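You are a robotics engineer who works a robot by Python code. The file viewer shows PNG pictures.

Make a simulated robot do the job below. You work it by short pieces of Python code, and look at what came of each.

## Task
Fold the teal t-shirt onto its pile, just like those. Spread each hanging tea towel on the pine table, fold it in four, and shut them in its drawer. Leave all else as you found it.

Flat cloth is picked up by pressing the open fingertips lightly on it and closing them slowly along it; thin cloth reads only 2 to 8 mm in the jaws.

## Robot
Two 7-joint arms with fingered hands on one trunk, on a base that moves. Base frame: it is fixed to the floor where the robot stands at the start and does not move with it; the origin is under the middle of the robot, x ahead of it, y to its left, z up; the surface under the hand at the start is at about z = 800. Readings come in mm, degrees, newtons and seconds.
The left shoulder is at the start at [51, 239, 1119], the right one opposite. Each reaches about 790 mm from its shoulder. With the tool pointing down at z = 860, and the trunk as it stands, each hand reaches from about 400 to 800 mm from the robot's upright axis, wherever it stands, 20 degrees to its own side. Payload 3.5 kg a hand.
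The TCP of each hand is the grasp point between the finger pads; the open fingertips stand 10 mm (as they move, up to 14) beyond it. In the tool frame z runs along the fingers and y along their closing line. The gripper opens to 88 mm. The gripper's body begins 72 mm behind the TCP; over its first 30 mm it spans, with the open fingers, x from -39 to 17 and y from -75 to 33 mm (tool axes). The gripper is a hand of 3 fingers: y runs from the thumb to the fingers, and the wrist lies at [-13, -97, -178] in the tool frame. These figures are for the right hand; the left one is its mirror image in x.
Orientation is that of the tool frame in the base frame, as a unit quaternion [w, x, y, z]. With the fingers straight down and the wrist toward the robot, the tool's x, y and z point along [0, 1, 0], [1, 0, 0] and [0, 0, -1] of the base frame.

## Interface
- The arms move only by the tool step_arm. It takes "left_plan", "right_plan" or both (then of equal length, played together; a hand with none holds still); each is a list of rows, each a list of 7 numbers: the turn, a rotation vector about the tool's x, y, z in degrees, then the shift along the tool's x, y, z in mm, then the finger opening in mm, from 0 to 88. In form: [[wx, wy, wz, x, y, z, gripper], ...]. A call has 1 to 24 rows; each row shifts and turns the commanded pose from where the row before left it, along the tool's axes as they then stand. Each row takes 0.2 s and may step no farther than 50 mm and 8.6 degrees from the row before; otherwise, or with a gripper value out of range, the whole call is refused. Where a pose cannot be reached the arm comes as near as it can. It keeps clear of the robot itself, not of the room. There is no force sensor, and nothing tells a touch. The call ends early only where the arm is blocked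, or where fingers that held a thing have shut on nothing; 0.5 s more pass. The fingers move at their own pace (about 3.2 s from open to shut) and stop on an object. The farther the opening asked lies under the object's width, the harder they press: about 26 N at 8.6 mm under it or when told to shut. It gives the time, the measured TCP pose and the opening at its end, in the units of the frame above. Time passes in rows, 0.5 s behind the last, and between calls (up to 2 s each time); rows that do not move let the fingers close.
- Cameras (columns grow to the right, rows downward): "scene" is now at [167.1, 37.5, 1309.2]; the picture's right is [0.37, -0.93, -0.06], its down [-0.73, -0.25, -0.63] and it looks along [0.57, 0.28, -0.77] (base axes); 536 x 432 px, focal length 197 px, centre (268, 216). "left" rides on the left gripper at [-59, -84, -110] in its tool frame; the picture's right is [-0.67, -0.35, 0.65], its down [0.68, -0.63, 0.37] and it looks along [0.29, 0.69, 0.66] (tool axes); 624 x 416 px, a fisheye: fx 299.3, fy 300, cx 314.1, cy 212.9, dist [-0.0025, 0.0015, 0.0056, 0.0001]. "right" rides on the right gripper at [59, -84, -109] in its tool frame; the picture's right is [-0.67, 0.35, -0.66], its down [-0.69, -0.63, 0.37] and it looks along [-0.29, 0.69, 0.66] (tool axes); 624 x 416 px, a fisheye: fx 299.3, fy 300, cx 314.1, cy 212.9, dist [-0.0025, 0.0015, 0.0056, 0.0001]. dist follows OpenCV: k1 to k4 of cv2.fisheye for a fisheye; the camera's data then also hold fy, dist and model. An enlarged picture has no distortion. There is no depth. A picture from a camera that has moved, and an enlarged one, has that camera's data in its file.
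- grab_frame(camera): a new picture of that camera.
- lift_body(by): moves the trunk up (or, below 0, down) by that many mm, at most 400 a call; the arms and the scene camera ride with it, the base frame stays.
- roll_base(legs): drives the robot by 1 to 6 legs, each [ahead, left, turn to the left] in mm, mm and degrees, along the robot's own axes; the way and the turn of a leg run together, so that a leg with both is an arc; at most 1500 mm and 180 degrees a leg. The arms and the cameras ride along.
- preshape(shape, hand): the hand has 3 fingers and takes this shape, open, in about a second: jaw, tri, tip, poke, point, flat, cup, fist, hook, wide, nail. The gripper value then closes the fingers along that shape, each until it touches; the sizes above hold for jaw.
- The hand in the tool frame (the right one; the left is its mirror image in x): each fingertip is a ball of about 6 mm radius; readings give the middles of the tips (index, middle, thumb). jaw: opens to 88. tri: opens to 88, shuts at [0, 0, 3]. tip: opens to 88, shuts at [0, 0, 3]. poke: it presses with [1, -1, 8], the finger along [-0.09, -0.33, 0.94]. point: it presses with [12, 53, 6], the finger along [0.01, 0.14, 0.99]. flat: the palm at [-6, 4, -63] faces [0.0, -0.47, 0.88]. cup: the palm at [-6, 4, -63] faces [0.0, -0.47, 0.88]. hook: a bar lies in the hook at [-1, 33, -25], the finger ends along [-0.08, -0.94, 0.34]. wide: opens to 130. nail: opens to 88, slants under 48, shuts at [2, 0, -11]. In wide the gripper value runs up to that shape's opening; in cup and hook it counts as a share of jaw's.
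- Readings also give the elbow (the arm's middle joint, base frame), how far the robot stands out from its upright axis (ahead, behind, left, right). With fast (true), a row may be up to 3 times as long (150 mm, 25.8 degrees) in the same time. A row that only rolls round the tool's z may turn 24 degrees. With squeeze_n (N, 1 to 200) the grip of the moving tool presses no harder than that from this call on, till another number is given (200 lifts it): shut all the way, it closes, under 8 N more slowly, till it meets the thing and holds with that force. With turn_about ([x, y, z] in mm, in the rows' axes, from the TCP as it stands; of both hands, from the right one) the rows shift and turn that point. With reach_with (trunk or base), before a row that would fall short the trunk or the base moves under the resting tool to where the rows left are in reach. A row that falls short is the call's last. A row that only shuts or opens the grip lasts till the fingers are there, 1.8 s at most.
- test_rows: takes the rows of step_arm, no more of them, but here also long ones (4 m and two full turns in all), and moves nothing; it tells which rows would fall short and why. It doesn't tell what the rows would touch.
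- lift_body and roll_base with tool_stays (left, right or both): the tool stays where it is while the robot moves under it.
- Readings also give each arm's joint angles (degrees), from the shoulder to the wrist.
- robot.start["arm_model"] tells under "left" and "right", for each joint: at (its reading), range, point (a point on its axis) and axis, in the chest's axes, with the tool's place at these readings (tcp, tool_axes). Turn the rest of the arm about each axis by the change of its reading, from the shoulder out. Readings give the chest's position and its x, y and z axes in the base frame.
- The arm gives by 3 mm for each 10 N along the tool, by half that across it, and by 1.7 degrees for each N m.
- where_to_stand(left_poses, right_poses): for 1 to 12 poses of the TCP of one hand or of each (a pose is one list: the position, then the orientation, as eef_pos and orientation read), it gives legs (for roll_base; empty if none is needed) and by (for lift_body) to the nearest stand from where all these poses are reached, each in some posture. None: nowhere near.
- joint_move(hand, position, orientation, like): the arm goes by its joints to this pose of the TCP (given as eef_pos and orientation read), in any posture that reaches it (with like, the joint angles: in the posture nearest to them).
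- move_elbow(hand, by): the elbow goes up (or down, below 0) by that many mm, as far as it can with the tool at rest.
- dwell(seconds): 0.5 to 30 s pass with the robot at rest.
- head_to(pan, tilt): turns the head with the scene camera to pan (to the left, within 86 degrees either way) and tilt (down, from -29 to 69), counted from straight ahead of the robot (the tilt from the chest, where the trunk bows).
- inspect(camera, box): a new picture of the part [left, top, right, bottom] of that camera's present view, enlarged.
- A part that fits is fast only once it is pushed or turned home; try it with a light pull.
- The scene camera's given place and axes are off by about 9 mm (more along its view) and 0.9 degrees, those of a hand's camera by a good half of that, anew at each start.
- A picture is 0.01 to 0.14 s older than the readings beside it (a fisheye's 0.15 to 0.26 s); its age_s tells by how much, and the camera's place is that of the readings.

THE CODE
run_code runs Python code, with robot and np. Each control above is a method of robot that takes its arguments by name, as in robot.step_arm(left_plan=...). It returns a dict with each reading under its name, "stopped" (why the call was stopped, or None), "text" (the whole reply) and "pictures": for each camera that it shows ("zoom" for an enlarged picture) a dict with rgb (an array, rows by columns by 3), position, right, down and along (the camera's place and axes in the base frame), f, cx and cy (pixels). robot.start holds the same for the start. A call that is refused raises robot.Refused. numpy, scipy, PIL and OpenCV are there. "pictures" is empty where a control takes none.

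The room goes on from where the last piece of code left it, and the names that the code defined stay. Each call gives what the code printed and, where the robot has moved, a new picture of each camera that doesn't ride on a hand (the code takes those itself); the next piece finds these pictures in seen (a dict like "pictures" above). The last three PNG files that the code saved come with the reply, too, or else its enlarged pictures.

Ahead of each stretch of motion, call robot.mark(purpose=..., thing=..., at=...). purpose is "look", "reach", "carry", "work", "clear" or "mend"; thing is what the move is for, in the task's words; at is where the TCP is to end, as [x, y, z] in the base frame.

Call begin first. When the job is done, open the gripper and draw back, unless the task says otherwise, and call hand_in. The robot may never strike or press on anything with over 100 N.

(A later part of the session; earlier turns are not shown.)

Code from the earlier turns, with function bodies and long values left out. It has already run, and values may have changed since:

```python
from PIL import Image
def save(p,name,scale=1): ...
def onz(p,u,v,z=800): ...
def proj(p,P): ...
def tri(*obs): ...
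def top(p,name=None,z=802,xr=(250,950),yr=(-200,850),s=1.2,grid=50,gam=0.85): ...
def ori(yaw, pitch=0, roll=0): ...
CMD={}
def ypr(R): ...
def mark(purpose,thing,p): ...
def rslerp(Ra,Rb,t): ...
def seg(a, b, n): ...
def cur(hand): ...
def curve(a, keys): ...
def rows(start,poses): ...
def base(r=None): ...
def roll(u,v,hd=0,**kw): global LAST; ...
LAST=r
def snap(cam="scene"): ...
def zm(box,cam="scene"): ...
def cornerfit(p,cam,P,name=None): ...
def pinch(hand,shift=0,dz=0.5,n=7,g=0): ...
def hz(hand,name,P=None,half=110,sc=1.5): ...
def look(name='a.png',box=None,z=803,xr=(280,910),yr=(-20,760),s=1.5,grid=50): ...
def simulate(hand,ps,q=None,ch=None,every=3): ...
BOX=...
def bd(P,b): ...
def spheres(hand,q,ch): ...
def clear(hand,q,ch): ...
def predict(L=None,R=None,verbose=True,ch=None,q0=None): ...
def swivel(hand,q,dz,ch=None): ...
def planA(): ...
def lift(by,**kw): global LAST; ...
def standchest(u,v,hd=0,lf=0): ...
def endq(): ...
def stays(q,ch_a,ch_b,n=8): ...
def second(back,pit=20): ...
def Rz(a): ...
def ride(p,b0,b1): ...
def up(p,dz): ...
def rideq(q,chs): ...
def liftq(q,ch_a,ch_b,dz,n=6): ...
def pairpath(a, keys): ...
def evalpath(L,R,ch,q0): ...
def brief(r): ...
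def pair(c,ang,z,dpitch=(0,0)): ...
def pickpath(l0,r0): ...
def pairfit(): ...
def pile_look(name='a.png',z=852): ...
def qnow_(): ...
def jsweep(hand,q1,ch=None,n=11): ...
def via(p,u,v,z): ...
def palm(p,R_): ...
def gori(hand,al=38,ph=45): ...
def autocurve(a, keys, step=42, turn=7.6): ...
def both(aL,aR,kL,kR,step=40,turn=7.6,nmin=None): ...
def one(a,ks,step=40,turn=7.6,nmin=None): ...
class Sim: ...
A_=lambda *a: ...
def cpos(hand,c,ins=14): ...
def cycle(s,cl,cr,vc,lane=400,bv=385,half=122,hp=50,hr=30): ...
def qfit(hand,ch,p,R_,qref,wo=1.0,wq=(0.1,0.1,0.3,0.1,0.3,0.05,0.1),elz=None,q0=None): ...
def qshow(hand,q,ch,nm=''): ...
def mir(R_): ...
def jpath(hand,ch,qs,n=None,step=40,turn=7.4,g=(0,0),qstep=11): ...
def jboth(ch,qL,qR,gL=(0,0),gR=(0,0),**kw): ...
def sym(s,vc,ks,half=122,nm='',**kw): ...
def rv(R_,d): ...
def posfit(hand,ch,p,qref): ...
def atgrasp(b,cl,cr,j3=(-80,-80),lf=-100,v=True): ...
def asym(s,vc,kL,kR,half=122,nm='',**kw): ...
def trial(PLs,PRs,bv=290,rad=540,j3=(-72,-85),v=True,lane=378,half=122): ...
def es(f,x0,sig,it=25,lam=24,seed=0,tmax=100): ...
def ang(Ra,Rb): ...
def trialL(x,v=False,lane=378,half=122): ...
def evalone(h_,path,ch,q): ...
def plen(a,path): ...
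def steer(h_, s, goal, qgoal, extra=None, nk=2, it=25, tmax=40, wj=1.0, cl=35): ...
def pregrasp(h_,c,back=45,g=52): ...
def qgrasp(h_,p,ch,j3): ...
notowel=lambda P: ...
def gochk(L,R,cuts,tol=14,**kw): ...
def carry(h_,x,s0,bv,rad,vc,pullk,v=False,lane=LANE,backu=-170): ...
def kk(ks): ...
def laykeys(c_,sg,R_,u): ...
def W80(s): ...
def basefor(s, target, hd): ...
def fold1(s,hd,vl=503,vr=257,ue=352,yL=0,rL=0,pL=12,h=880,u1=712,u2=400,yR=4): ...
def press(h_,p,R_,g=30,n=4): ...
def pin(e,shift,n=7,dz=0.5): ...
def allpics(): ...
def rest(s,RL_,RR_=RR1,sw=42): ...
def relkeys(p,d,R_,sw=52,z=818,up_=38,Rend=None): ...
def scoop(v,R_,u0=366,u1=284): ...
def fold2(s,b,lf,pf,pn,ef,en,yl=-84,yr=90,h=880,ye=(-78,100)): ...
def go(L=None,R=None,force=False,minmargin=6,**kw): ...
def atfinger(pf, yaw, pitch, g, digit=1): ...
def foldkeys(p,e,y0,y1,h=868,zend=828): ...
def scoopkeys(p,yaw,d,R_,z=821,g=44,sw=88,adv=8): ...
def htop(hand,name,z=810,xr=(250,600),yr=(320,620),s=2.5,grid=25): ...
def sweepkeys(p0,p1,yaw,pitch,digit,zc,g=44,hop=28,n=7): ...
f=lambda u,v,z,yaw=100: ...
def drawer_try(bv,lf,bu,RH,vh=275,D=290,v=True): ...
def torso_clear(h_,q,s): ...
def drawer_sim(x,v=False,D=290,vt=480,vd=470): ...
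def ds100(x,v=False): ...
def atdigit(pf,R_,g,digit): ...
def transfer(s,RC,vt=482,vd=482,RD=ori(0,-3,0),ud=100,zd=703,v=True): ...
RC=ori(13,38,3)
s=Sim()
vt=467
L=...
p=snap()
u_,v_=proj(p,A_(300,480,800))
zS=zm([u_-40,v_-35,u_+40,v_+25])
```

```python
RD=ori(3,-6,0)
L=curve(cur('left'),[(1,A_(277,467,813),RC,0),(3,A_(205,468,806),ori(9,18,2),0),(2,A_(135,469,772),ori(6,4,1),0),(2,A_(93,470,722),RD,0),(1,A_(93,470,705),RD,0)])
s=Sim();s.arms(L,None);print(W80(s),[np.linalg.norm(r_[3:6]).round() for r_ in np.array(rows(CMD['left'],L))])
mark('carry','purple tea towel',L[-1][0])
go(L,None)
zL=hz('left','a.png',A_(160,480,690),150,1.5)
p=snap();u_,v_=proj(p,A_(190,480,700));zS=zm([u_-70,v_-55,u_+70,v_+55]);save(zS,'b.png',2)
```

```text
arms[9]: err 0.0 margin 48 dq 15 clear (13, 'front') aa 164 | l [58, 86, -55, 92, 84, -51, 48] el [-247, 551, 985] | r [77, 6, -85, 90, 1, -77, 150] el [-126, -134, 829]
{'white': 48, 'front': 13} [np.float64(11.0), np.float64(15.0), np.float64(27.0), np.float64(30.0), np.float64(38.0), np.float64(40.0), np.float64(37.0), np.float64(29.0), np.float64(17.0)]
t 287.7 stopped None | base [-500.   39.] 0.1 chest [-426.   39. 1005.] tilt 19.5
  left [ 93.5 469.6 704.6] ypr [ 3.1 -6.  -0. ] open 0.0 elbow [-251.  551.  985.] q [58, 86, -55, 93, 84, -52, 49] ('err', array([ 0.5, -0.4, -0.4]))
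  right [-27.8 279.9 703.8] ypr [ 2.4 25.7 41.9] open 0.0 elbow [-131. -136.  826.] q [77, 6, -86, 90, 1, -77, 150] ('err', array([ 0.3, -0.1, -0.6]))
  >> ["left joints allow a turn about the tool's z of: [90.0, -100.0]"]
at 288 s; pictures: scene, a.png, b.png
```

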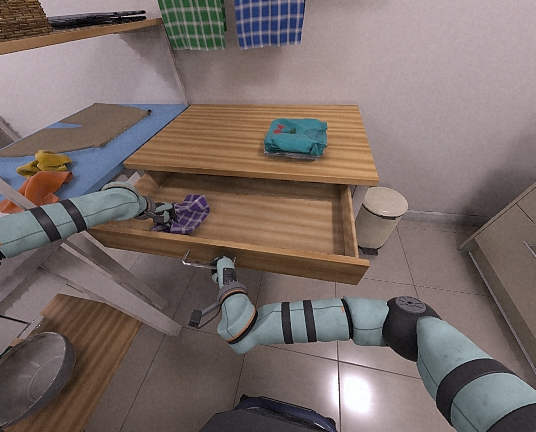

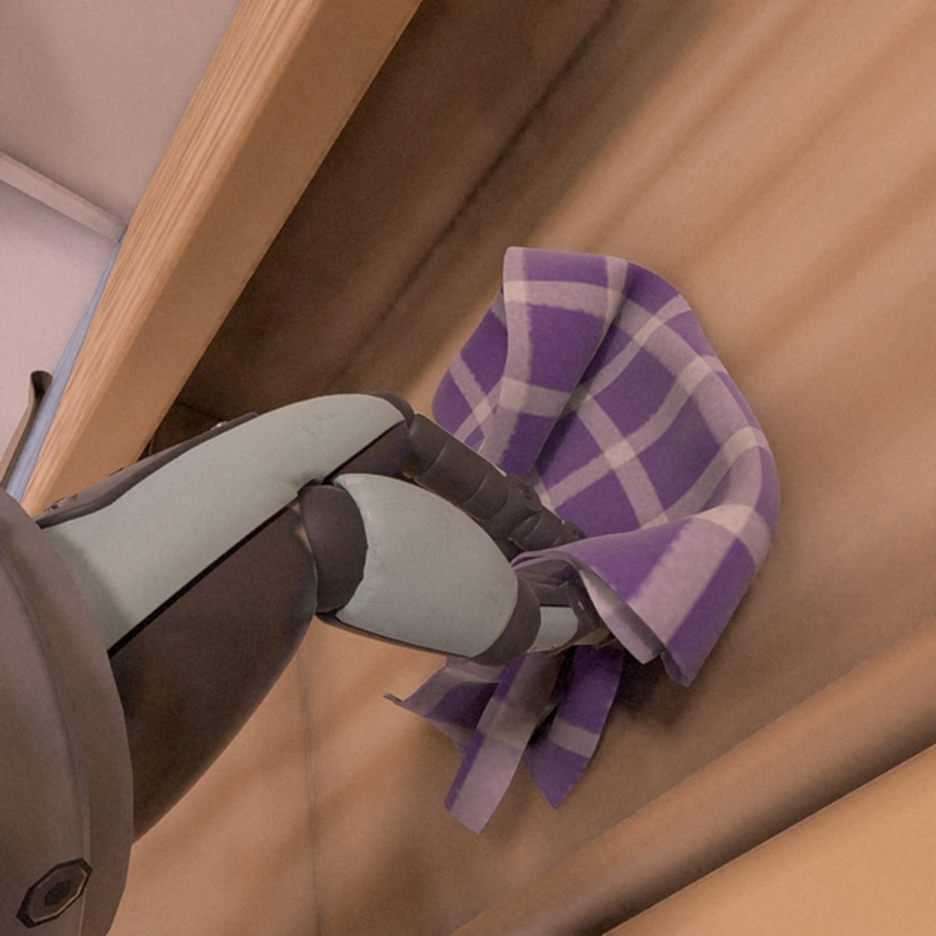

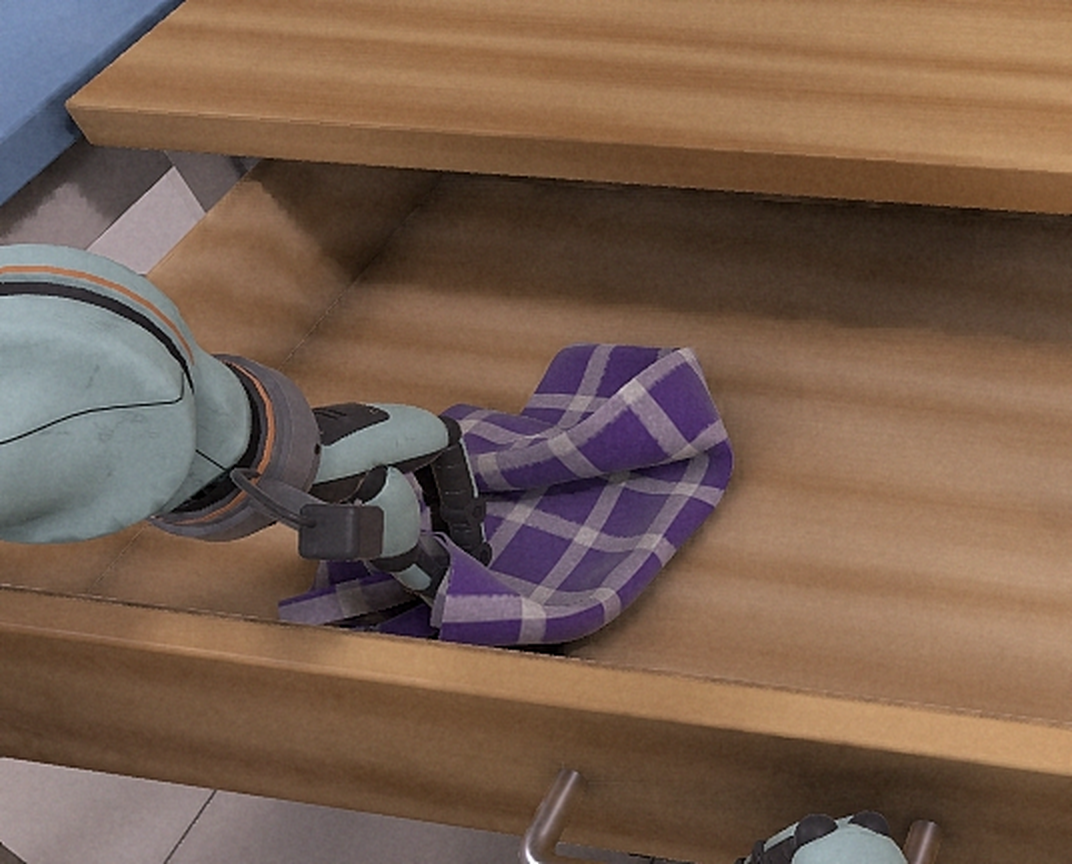

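```python
def relay(s,yaw,p0,p1,u=140,v0=560,v1=320,v=True):
    s.keys([(A_(115,470,800),ori(yaw*.2,0,0),0),(A_(u,v0,925),ori(yaw,p0,0),0)],None,'hang');Q=list(s.e['Q']['left']);w=W80(s)
    sg=np.sign(v1-v0)
    s.keys([(A_(u,v0+sg*25,870),ori(yaw,p0,0),0),(A_(u,v1,705),ori(yaw,p1,0),0),(A_(u,v1+sg*40,700),ori(yaw,p1,0),25),(A_(u,v1+sg*30,850),ori(yaw*.7,0,0),30)],None,'lay');Q+=s.e['Q']['left']
    print('   min|j6|',np.abs(np.array(Q)[:,5]).min().round(),w,W80(s))
for a in ((-90,-25,-15,130,540,300),(90,0,15,130,560,320),(-90,0,10,130,180,420),(-75,0,10,130,200,440)):
    print(a);relay(Sim(),*a)
```

```text
(-90, -25, -15, 130, 540, 300)
hang[13]: err 0.5 margin 10 dq 18 clear (46, 'front') aa 198 | l [108, 58, -53, 12, 133, -138, -58] el [-104, 416, 1071] | r [77, 6, -86, 90, 1, -77, 150] el [-127, -135, 828]
lay[16]: err 0.3 margin 27 dq 19 clear (47, 'front') aa 128 | l [78, 67, -42, 85, 125, -83, -8] el [-155, 488, 974] | r [77, 6, -86, 90, 1, -77, 150] el [-127, -135, 828]
   min|j6| 51.0 {'front': 46} {'front': 47}
(90, 0, 15, 130, 560, 320)
hang[13]: err 0.0 margin 29 dq 10 clear (45, 'front') aa 197 | l [97, 76, -63, 65, 105, -133, 143] el [-164, 495, 1051] | r [77, 6, -86, 90, 1, -77, 150] el [-127, -135, 828]
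lay[16]: err 5.2 margin 1 dq 31 clear (48, 'front') aa 129 | l [144, 49, -139, 93, 118, -79, 145] el [-124, 342, 1188] | r [77, 6, -86, 90, 1, -77, 150] el [-127, -135, 828]
   min|j6| 56.0 {'front': 45} {'front': 48}
(-90, 0, 10, 130, 180, 420)
hang[13]: err 0.0 margin 20 dq 14 clear (46, 'front') aa 171 | l [97, 54, -49, 70, 144, -103, -18] el [-96, 411, 1015] | r [77, 6, -86, 90, 1, -77, 150] el [-127, -135, 828]
lay[15]: err 38.7 margin 3 dq 23 clear (12, 'front') aa 138 | l [97, 55, -49, 8, 151, -124, -44] el [-98, 416, 1021] | r [77, 6, -86, 90, 1, -77, 150] el [-127, -135, 828]
   min|j6| 51.0 {'front': 46} {'white': 53, 'front': 12}
(-75, 0, 10, 130, 200, 440)
hang[11]: err 0.0 margin 29 dq 12 clear (45, 'front') aa 181 | l [94, 60, -48, 79, 135, -93, -8] el [-114, 443, 1015] | r [77, 6, -86, 90, 1, -77, 150] el [-127, -135, 828]
lay[15]: err 42.8 margin 1 dq 21 clear (3, 'front') aa 140 | l [98, 55, -42, 3, 140, -119, -42] el [-99, 416, 1028] | r [77, 6, -86, 90, 1, -77, 150] el [-127, -135, 828]
   min|j6| 51.0 {'front': 45} {'white': 33, 'front': 3}
at 288 s; pictures: none, as the robot has not moved
```

```python
s=Sim();L,_=s.keys([(A_(125,478,810),ori(-22,-8,0),0),(A_(135,512,935),ori(-90,-25,0),0)],None,'hang');print(W80(s))
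mark('mend','purple tea towel',L[-1][0])
gochk(L,None,[])
p=snap();u_,v_=proj(p,A_(135,512,810));zS=zm([max(0,u_-75),v_-65,u_+75,v_+65]);save(zS,'b.png',2)
zL=hz('left','a.png',A_(135,512,820),150,1.5)
```

```text
hang[14]: err 0.1 margin 23 dq 14 clear (45, 'front') aa 198 | l [104, 62, -52, 27, 140, -141, -45] el [-115, 437, 1062] | r [77, 6, -86, 90, 1, -77, 150] el [-127, -135, 828]
{'front': 45}
t 291.6 stopped None | base [-500.   39.] 0.1 chest [-426.   39. 1005.] tilt 19.5
  left [137.2 512.6 935.2] ypr [-89.9 -25.    0. ] open 0.0 elbow [-117.  432. 1063.] q [105, 61, -49, 26, 138, -143, -44] ('err', array([2.2, 0.6, 0.2]))
  right [-27.8 280.  703.8] ypr [ 2.4 25.7 41.9] open 0.0 elbow [-132. -136.  825.] q [77, 6, -86, 90, 1, -77, 150] ('err', array([ 0.3, -0. , -0.6]))
  >> ["left joints allow a turn about the tool's z of: [0.0, -180.0]"]
row 14 dev {'left': [0, 0, 3, 1, -1, -2, 2]}
at 292 s; pictures: scene, b.png, a.png
```

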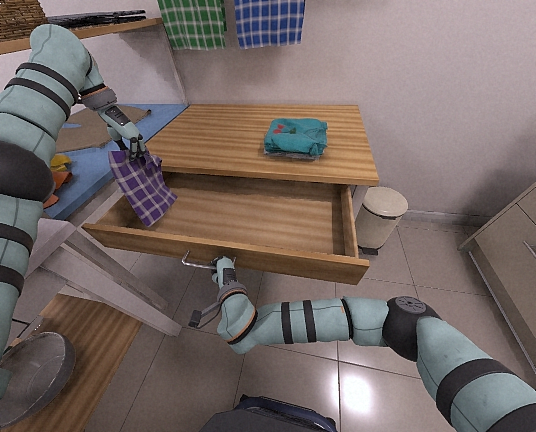

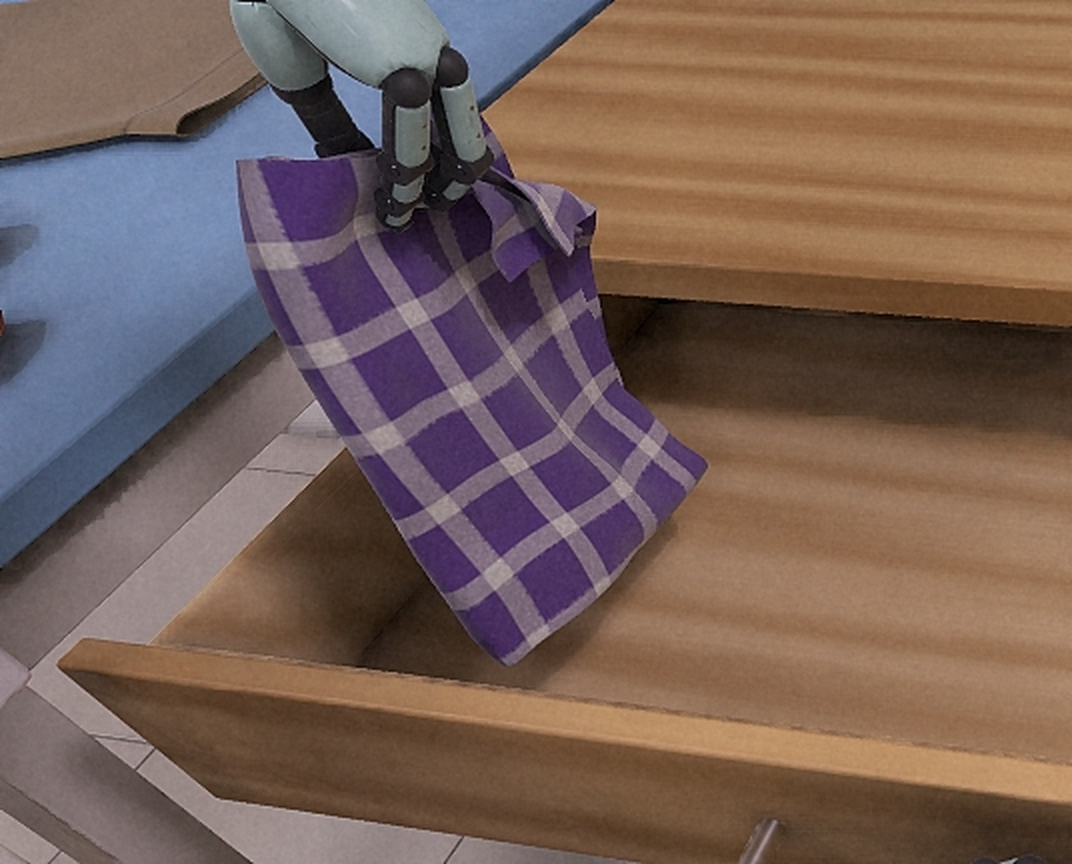

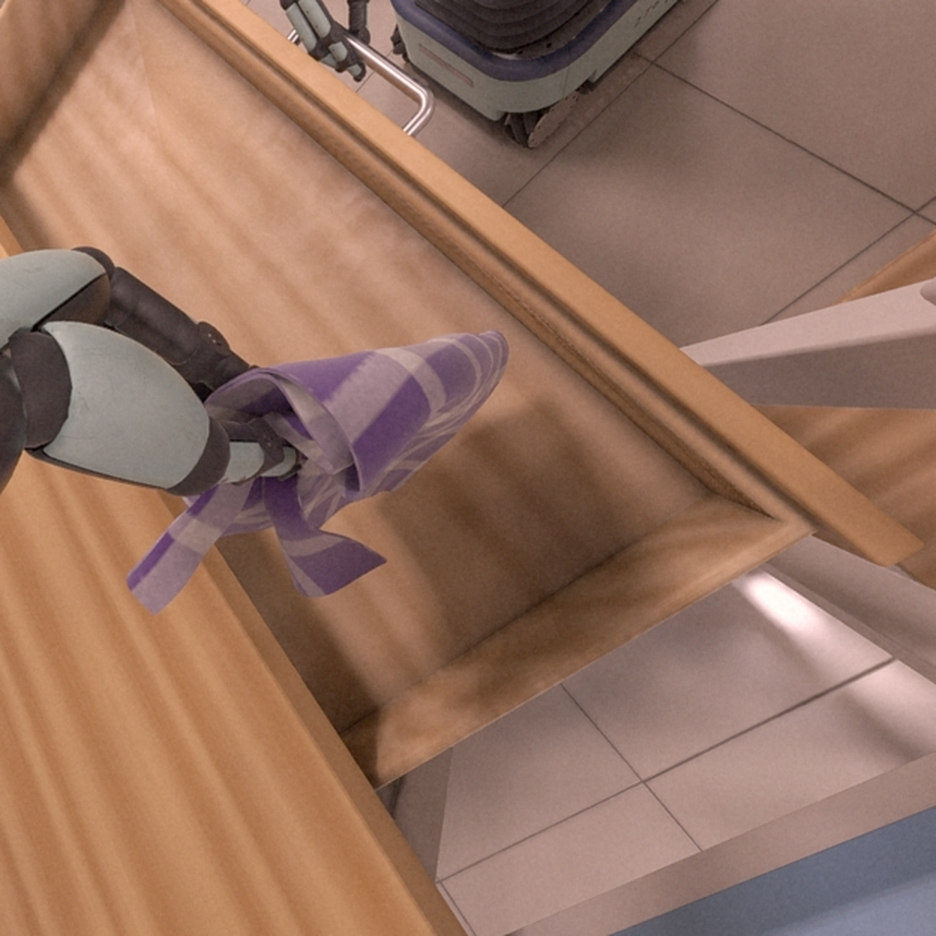

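```python
Ra=ori(-90,-18,0);Rb=ori(-90,-10,0)
L=curve(cur('left'),[(6,A_(128,270,925),Ra,0),(3,A_(125,205,897),Ra,0),(2,A_(125,235,858),Ra,0),(4,A_(125,365,765),Rb,0),(3,A_(125,440,745),Rb,0)])
s=Sim();s.arms(L,None);print(W80(s),[np.linalg.norm(r_[3:6]).round() for r_ in np.array(rows(CMD['left'],L))])
mark('carry','purple tea towel',[125,440,700])
go(L,None)
p=snap();u_,v_=proj(p,A_(140,350,720));zS=zm([max(0,u_-70),v_-55,u_+70,v_+55]);save(zS,'b.png',2)
zL=hz('left','a.png',A_(135,420,700),150,1.5)
```

```text
arms[18]: err 0.0 margin 18 dq 19 clear (79, 'white') aa 152 | l [72, 59, -33, 49, 132, -114, -52] el [-148, 470, 933] | r [77, 6, -86, 90, 1, -77, 150] el [-127, -135, 828]
{} [np.float64(51.0), np.float64(47.0), np.float64(43.0), np.float64(38.0), np.float64(34.0), np.float64(30.0), np.float64(30.0), np.float64(27.0), np.float64(16.0), np.float64(20.0), np.float64(29.0), np.float64(36.0), np.float64(44.0), np.float64(44.0), np.float64(36.0), np.float64(29.0), np.float64(26.0), np.float64(23.0)]
Traceback (most recent call last):
  File "code171", line 5, in <module>
    go(L,None)
    ~~^^^^^^^^
  File "code138", line 9, in go
    return _go(L,R,**kw)
  File "code16", line 39, in go
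    assert kw.get('fast') or (np.linalg.norm(rw[:,3:6],axis=1).max()<=50 and np.linalg.norm(rw[:,:3],axis=1).max()<=8.6),('step too long',hd)
           ^^^^^^^^^^^^^^^^^^^^^^^^^^^^^^^^^^^^^^^^^^^^^^^^^^^^^^^^^^^^^^^^^^^^^^^^^^^^^^^^^^^^^^^^^^^^^^^^^^^^^^^^^^^^^
AssertionError: ('step too long', 'left')
at 292 s; pictures: scene
```

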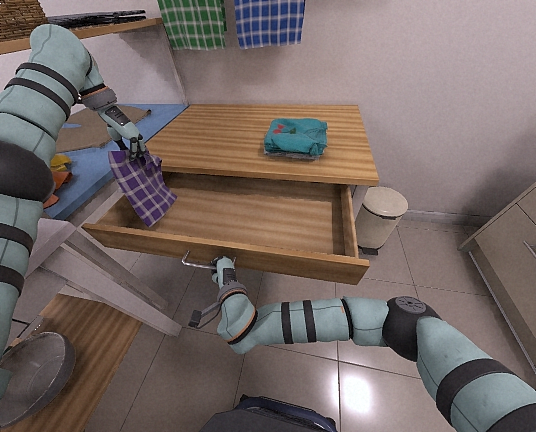

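```python
L=curve(cur('left'),[(2,A_(134,470,934),ori(-90,-24,0),0),(5,A_(128,275,928),Ra,0),(4,A_(125,200,915),Ra,0),(3,A_(125,232,862),Ra,0),(4,A_(125,360,767),Rb,0),(3,A_(125,438,745),Rb,0)])
go(L,None)
p=snap();u_,v_=proj(p,A_(140,350,720));zS=zm([max(0,u_-70),v_-55,u_+70,v_+55]);save(zS,'b.png',2)
zL=hz('left','a.png',A_(135,420,700),150,1.5)
```

```text
t 298.2 stopped None | base [-500.   39.] 0.1 chest [-425.   39. 1004.] tilt 19.6
  left [126.2 437.9 745.6] ypr [-90.1 -10.2   0. ] open 0.0 elbow [-152.  475.  941.] q [74, 62, -39, 50, 135, -112, -52] ('err', array([ 1.2, -0.1,  0.6]))
  right [-27.8 279.9 703.7] ypr [ 2.3 25.7 42. ] open 0.0 elbow [-131. -136.  825.] q [77, 6, -85, 90, 1, -77, 150] ('err', array([ 0.3, -0.1, -0.7]))
  >> ["left joints allow a turn about the tool's z of: [20.0, -170.0]"]
at 298 s; pictures: scene, b.png, a.png
```

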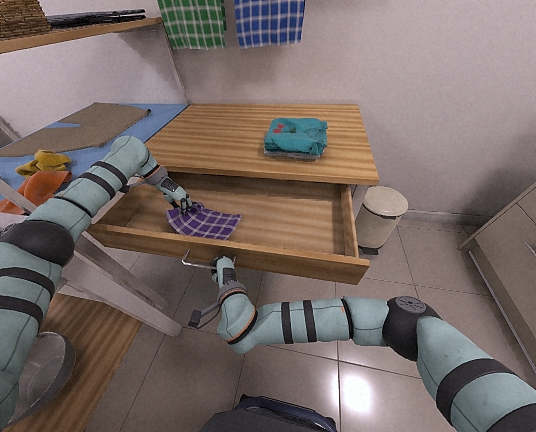

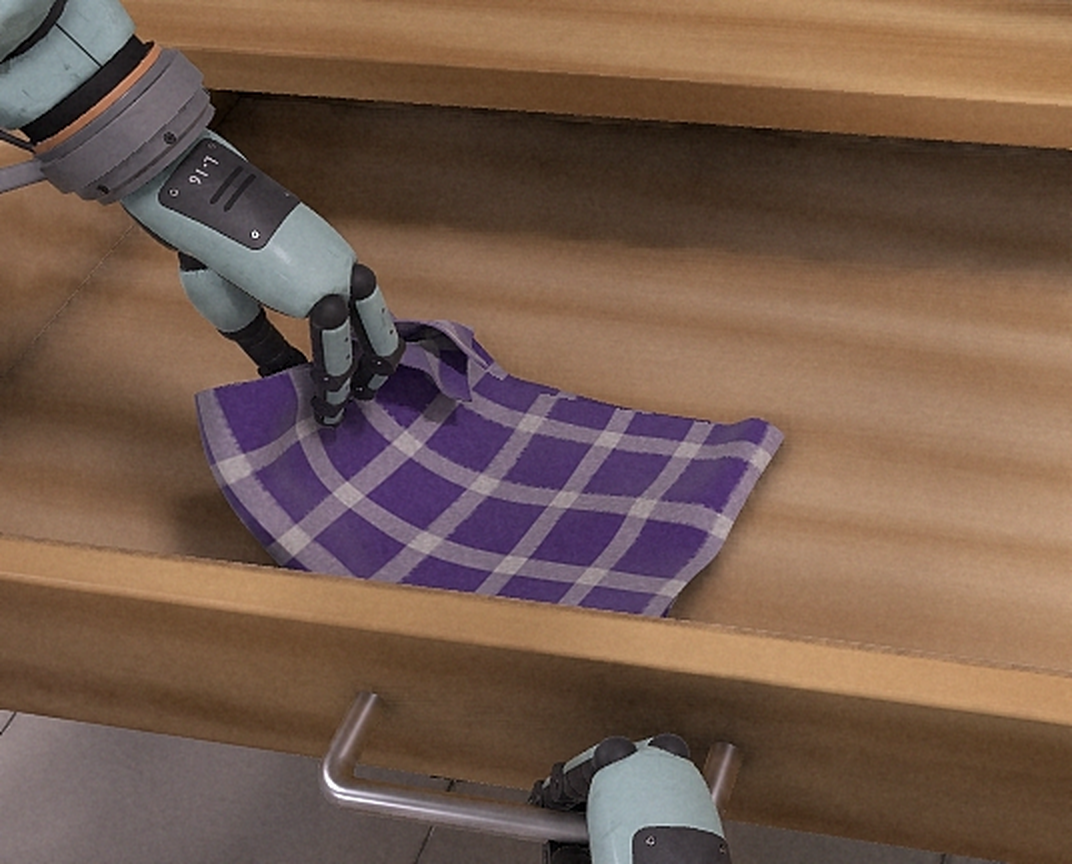

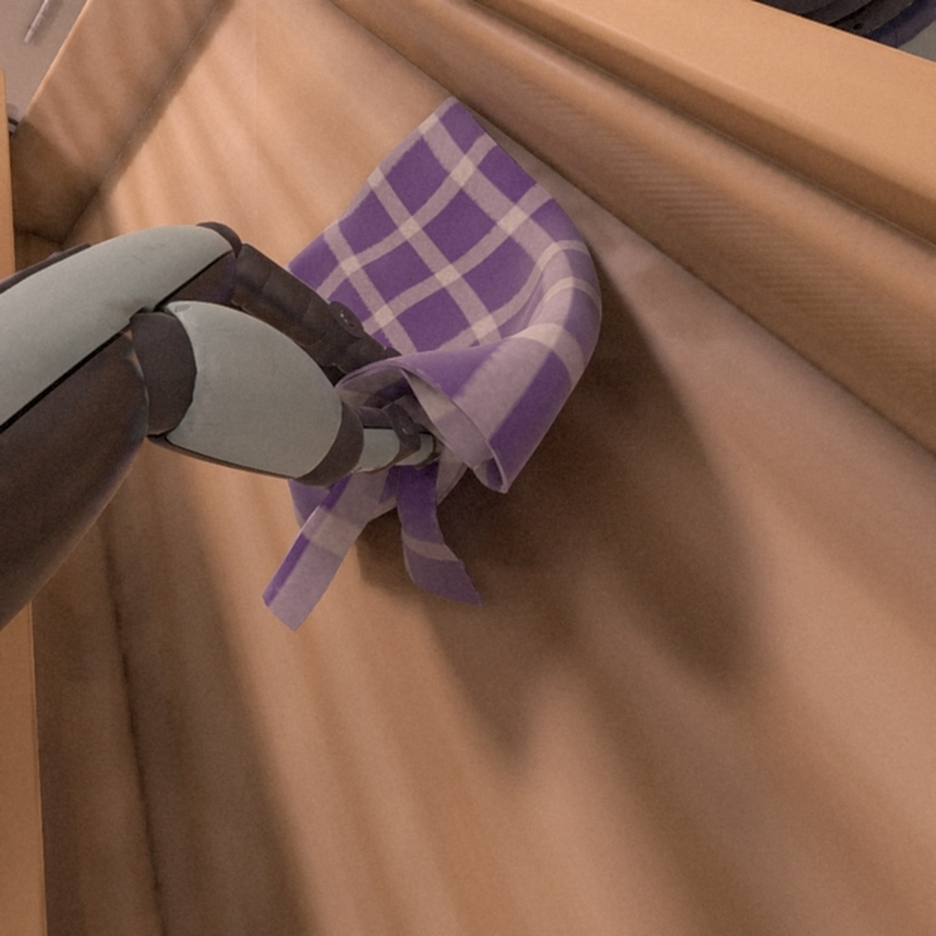

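```python
Rc=ori(-88,-6,0)
L=curve(cur('left'),[(2,A_(124,450,718),Rc,0),(2,A_(123,452,702),Rc,0),(2,A_(123,455,702),Rc,16),(4,A_(122,488,702),Rc,26),(3,A_(118,478,760),ori(-82,-8,0),30)])
s=Sim();s.arms(L,None);print(W80(s))
go(L,None)
p=snap();u_,v_=proj(p,A_(140,370,700));zS=zm([max(0,u_-70),v_-55,u_+70,v_+55]);save(zS,'b.png',2)
zL=hz('left','a.png',A_(135,400,690),150,1.5)
```

```text
arms[13]: err 0.2 margin 17 dq 10 clear (35, 'front') aa 141 | l [72, 64, -36, 46, 137, -111, -52] el [-160, 488, 949] | r [77, 6, -85, 90, 1, -77, 150] el [-126, -135, 828]
{'white': 59, 'front': 35}
t 301.4 stopped None | base [-500.   39.] 0.1 chest [-426.   39. 1004.] tilt 19.6
  left [119.6 477.7 760.3] ypr [-82.   -8.1  -0.1] open 29.3 elbow [-163.  487.  947.] q [72, 65, -34, 47, 137, -113, -50] ('err', array([ 1.6, -0.3,  0.3]))
  right [-27.7 279.9 703.6] ypr [ 2.4 25.7 41.9] open 0.0 elbow [-131. -136.  825.] q [77, 6, -85, 90, 1, -77, 150] ('err', array([ 0.4, -0.1, -0.8]))
  >> ["left joints allow a turn about the tool's z of: [20.0, -170.0]"]
at 301 s; pictures: scene, b.png, a.png
```

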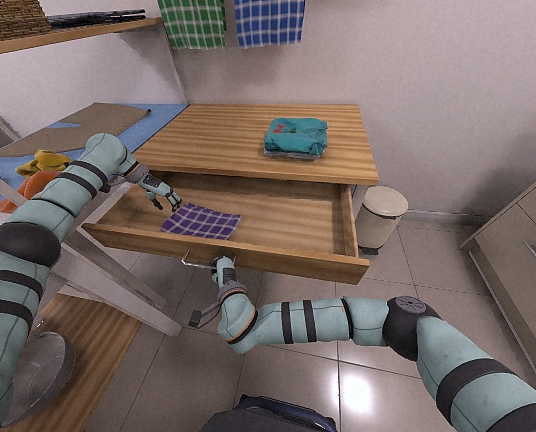

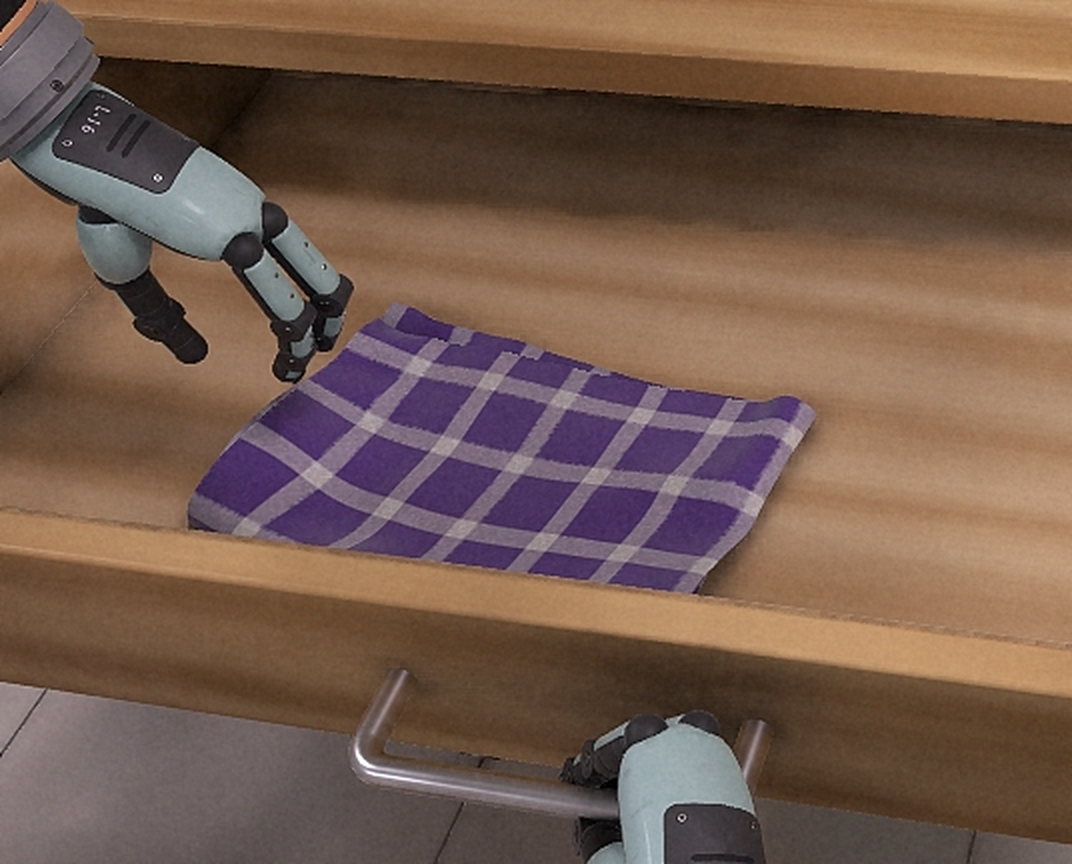

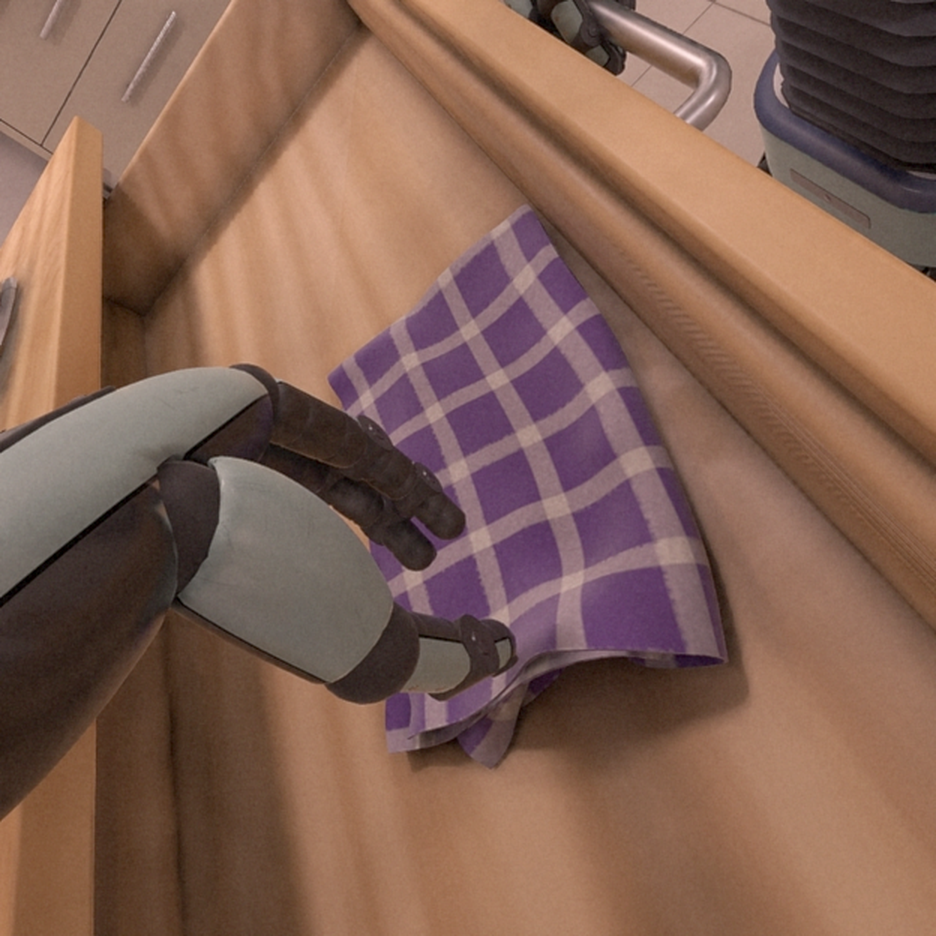

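```python
zL=hz('left','a.png',A_(140,470,690),55,1.5)
pp=snap();im=top(zS,None,z=685,xr=(20,300),yr=(200,540),s=3,grid=25);Image.fromarray(im).save('b.png')
```

```text
at 301 s; pictures: a.png, b.png
```

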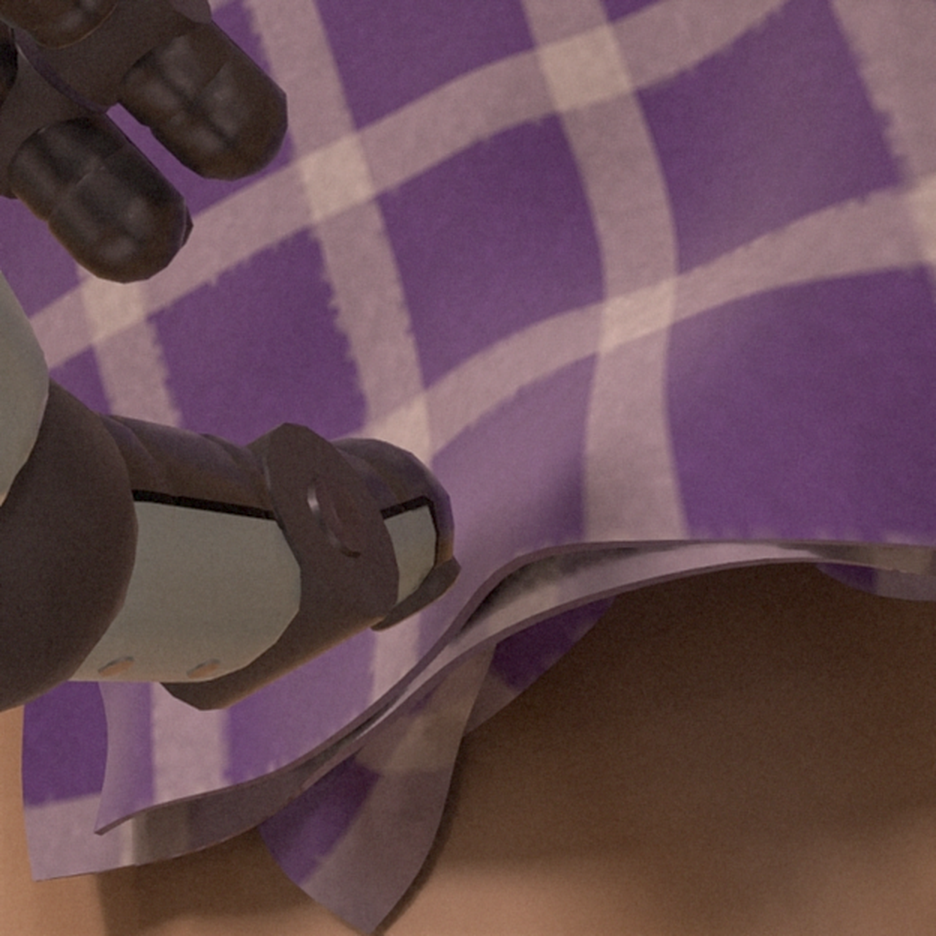

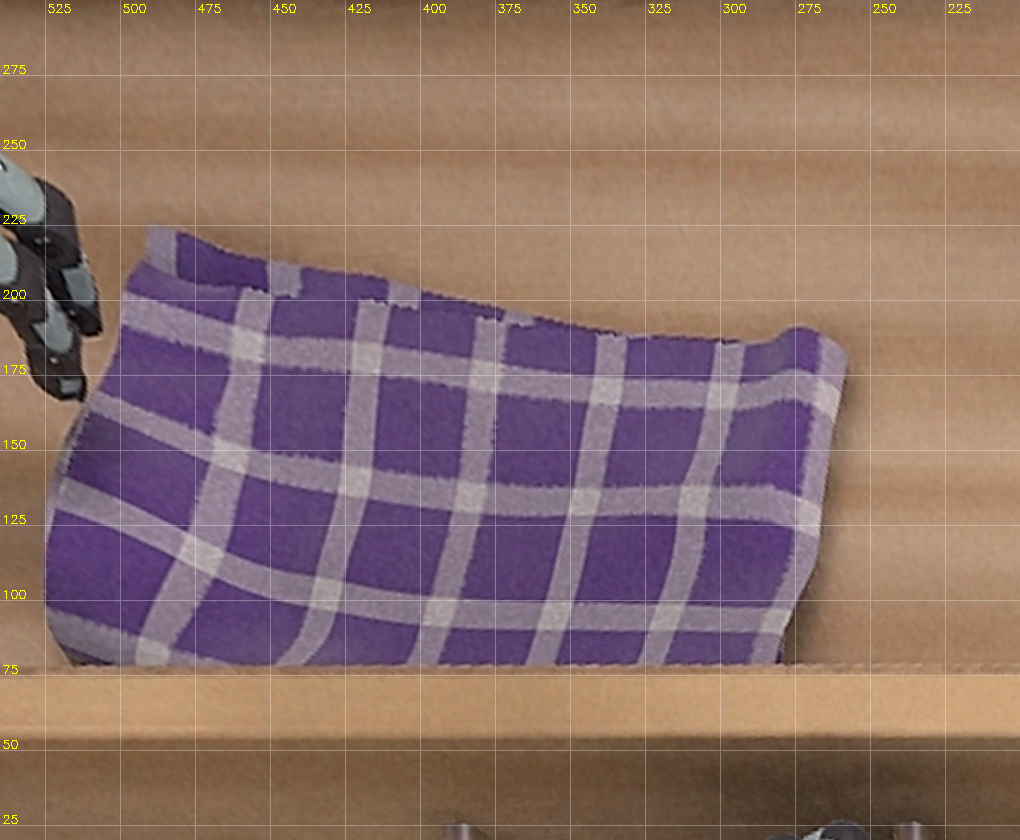

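```python
BL,BR=A_(817,393,1051),A_(808.7,133.2,1061.7)
s=Sim();L,_=s.keys([(A_(112,450,850),ori(-60,0,0),36),(A_(110,370,945),ori(-20,22,0),50)],None,'out');print(W80(s))
bs=base();s.body((bs[0]+292,bs[1],bs[2]),nm='push')
mark('clear','purple tea towel',L[-1][0]);go(L,None)
mark('work','drawer',[263,280,705]);BOX.pop('front')
roll(bs[0]+291,bs[1],bs[2]);print(LAST['right_fingertips'])
zR=hz('right','a.png',A_(300,330,750),130,1.2)
p=snap();u_,v_=proj(p,A_(290,300,750));zS=zm([u_-130,v_-50,u_+170,v_+50]);save(zS,'b.png',2)
```

```text
out[10]: err 0.0 margin 24 dq 20 clear (68, 'white') aa 179 | l [54, 99, -25, 110, 95, -42, 31] el [-289, 562, 1050] | r [77, 6, -85, 90, 1, -77, 150] el [-126, -135, 828]
{}
push: err 0.0 margin 21 dq 0 clear (-56, 'wrist', 'front') aa 999 | l [54, 99, -25, 110, 95, -42, 31] el [3, 562, 1050] | r [76, 6, -86, 89, 0, -76, 151] el [164, -135, 826]
t 304.0 stopped None | base [-500.   39.] 0.1 chest [-426.   39. 1004.] tilt 19.5
  left [111.2 369.2 945.6] ypr [-20.3  22.2   0.3] open 49.0 elbow [-292.  560. 1052.] q [56, 100, -27, 111, 95, -42, 32] ('err', array([ 1.2, -0.8,  0.6]))
  right [-27.7 280.  703.6] ypr [ 2.4 25.7 41.9] open 0.0 elbow [-131. -136.  825.] q [77, 6, -85, 90, 1, -77, 150] ('err', array([ 0.4, -0. , -0.8]))
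  >> ["left joints allow a turn about the tool's z of: [100.0, -90.0]"]
t 314.5 stopped None | base [-210.   39.] 0.0 chest [-134.   39. 1004.] tilt 19.6
  left [402.9 369.1 944.8] ypr [-20.2  22.1   0.2] open 49.0 elbow [  -1.  560. 1052.] q [56, 100, -27, 111, 95, -43, 32] ('err', array([0., 0., 0.]))
  right [260.5 281.  700.2] ypr [ 2.4 26.  42. ] open 0.0 elbow [ 158. -136.  822.] q [76, 6, -86, 89, 0, -77, 151] ('err', array([0., 0., 0.]))
[[5.7, -1.9, 2.1], [-9.6, -9.1, -3.6], [-1.8, 0.6, -0.5]]
at 315 s; pictures: scene, a.png, b.png
```

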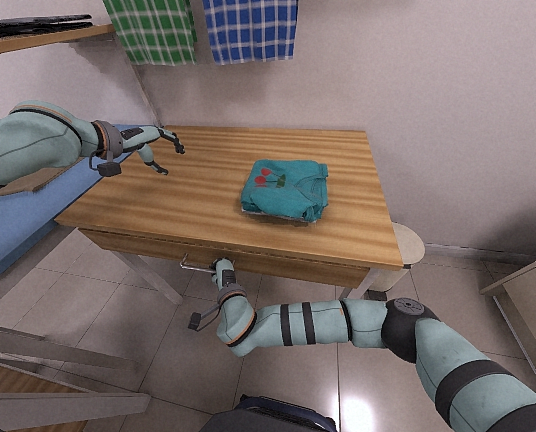

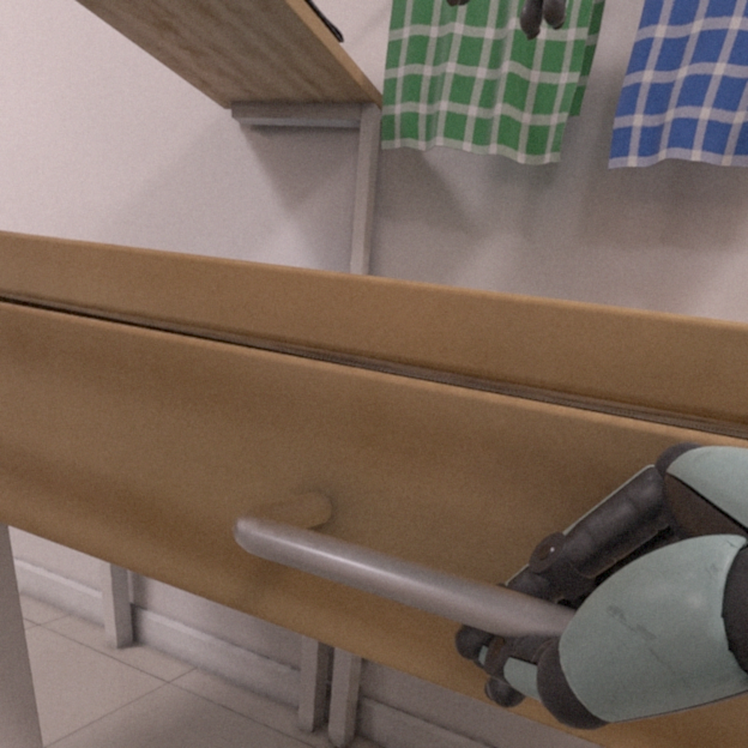

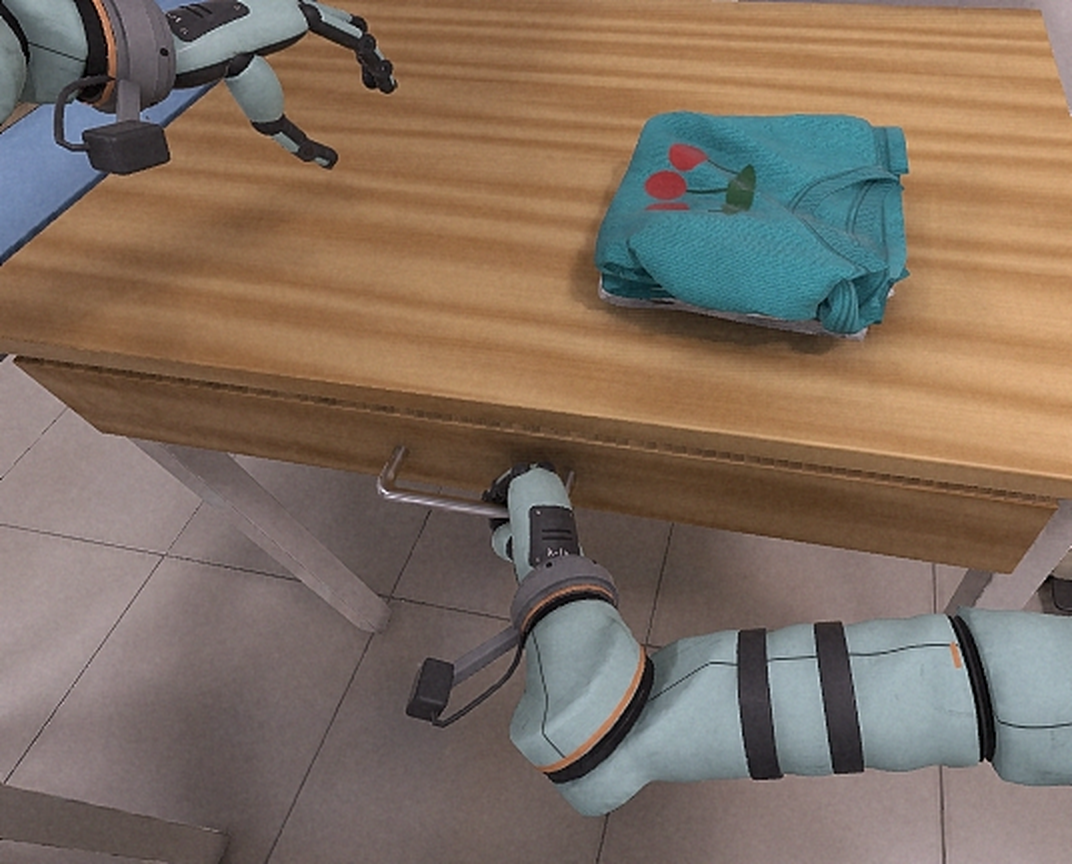

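```python
print(tri((zS,384/2,489/2),(zR,250/1.2,533/1.2)),tri((zS,402/2,451/2),(zR,315/1.2,508/1.2)))
print(onz(zS,14/2,358/2,771),onz(zS,1058/2,507/2,771))
```

```text
(array([253.4, 364.6, 714.7]), [0.2, 0.2]) (array([285.2, 364.8, 717.6]), [0.6, 0.6])
[289.11192668 694.52317618 771.        ] [ 287.34678607 -105.66681606  771.        ]
at 315 s; pictures: none, as the robot has not moved
```

```python
p0,R0,_=cur('right')
e=p0+[12,0,0]
R=seg((p0,R0,0),(e,R0,0),3)+[(e+[-1,0,0],R0,16),(e+[-5,0,3],R0,30),(e+[-5,0,3],R0,30)]
R+=seg(R[-1],(e+[-8,0,3]-R0[:,2]*55,R0,32),3)
mark('work','drawer',e);go(None,R)
zR=hz('right','a.png',A_(300,330,750),130,1.2)
p=snap();u_,v_=proj(p,A_(290,300,750));zS=zm([u_-130,v_-50,u_+170,v_+50]);save(zS,'b.png',2)
```

```text
t 317.6 stopped None | base [-210.   39.] 0.0 chest [-134.   39. 1004.] tilt 19.6
  left [402.5 368.7 945.4] ypr [-20.2  22.1   0.2] open 49.0 elbow [  -1.  560. 1053.] q [56, 100, -27, 111, 95, -42, 32] ('err', array([-0.4, -0.4,  0.6]))
  right [246.8 244.9 735.4] ypr [ 2.4 25.1 42.2] open 36.7 elbow [ 165. -174.  823.] q [75, 13, -82, 104, 5, -84, 147] ('err', array([-1.4,  1.3, -4.5]))
  >> ["right joints allow a turn about the tool's z of: [60.0, -130.0]"]
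at 318 s; pictures: scene, a.png, b.png
```

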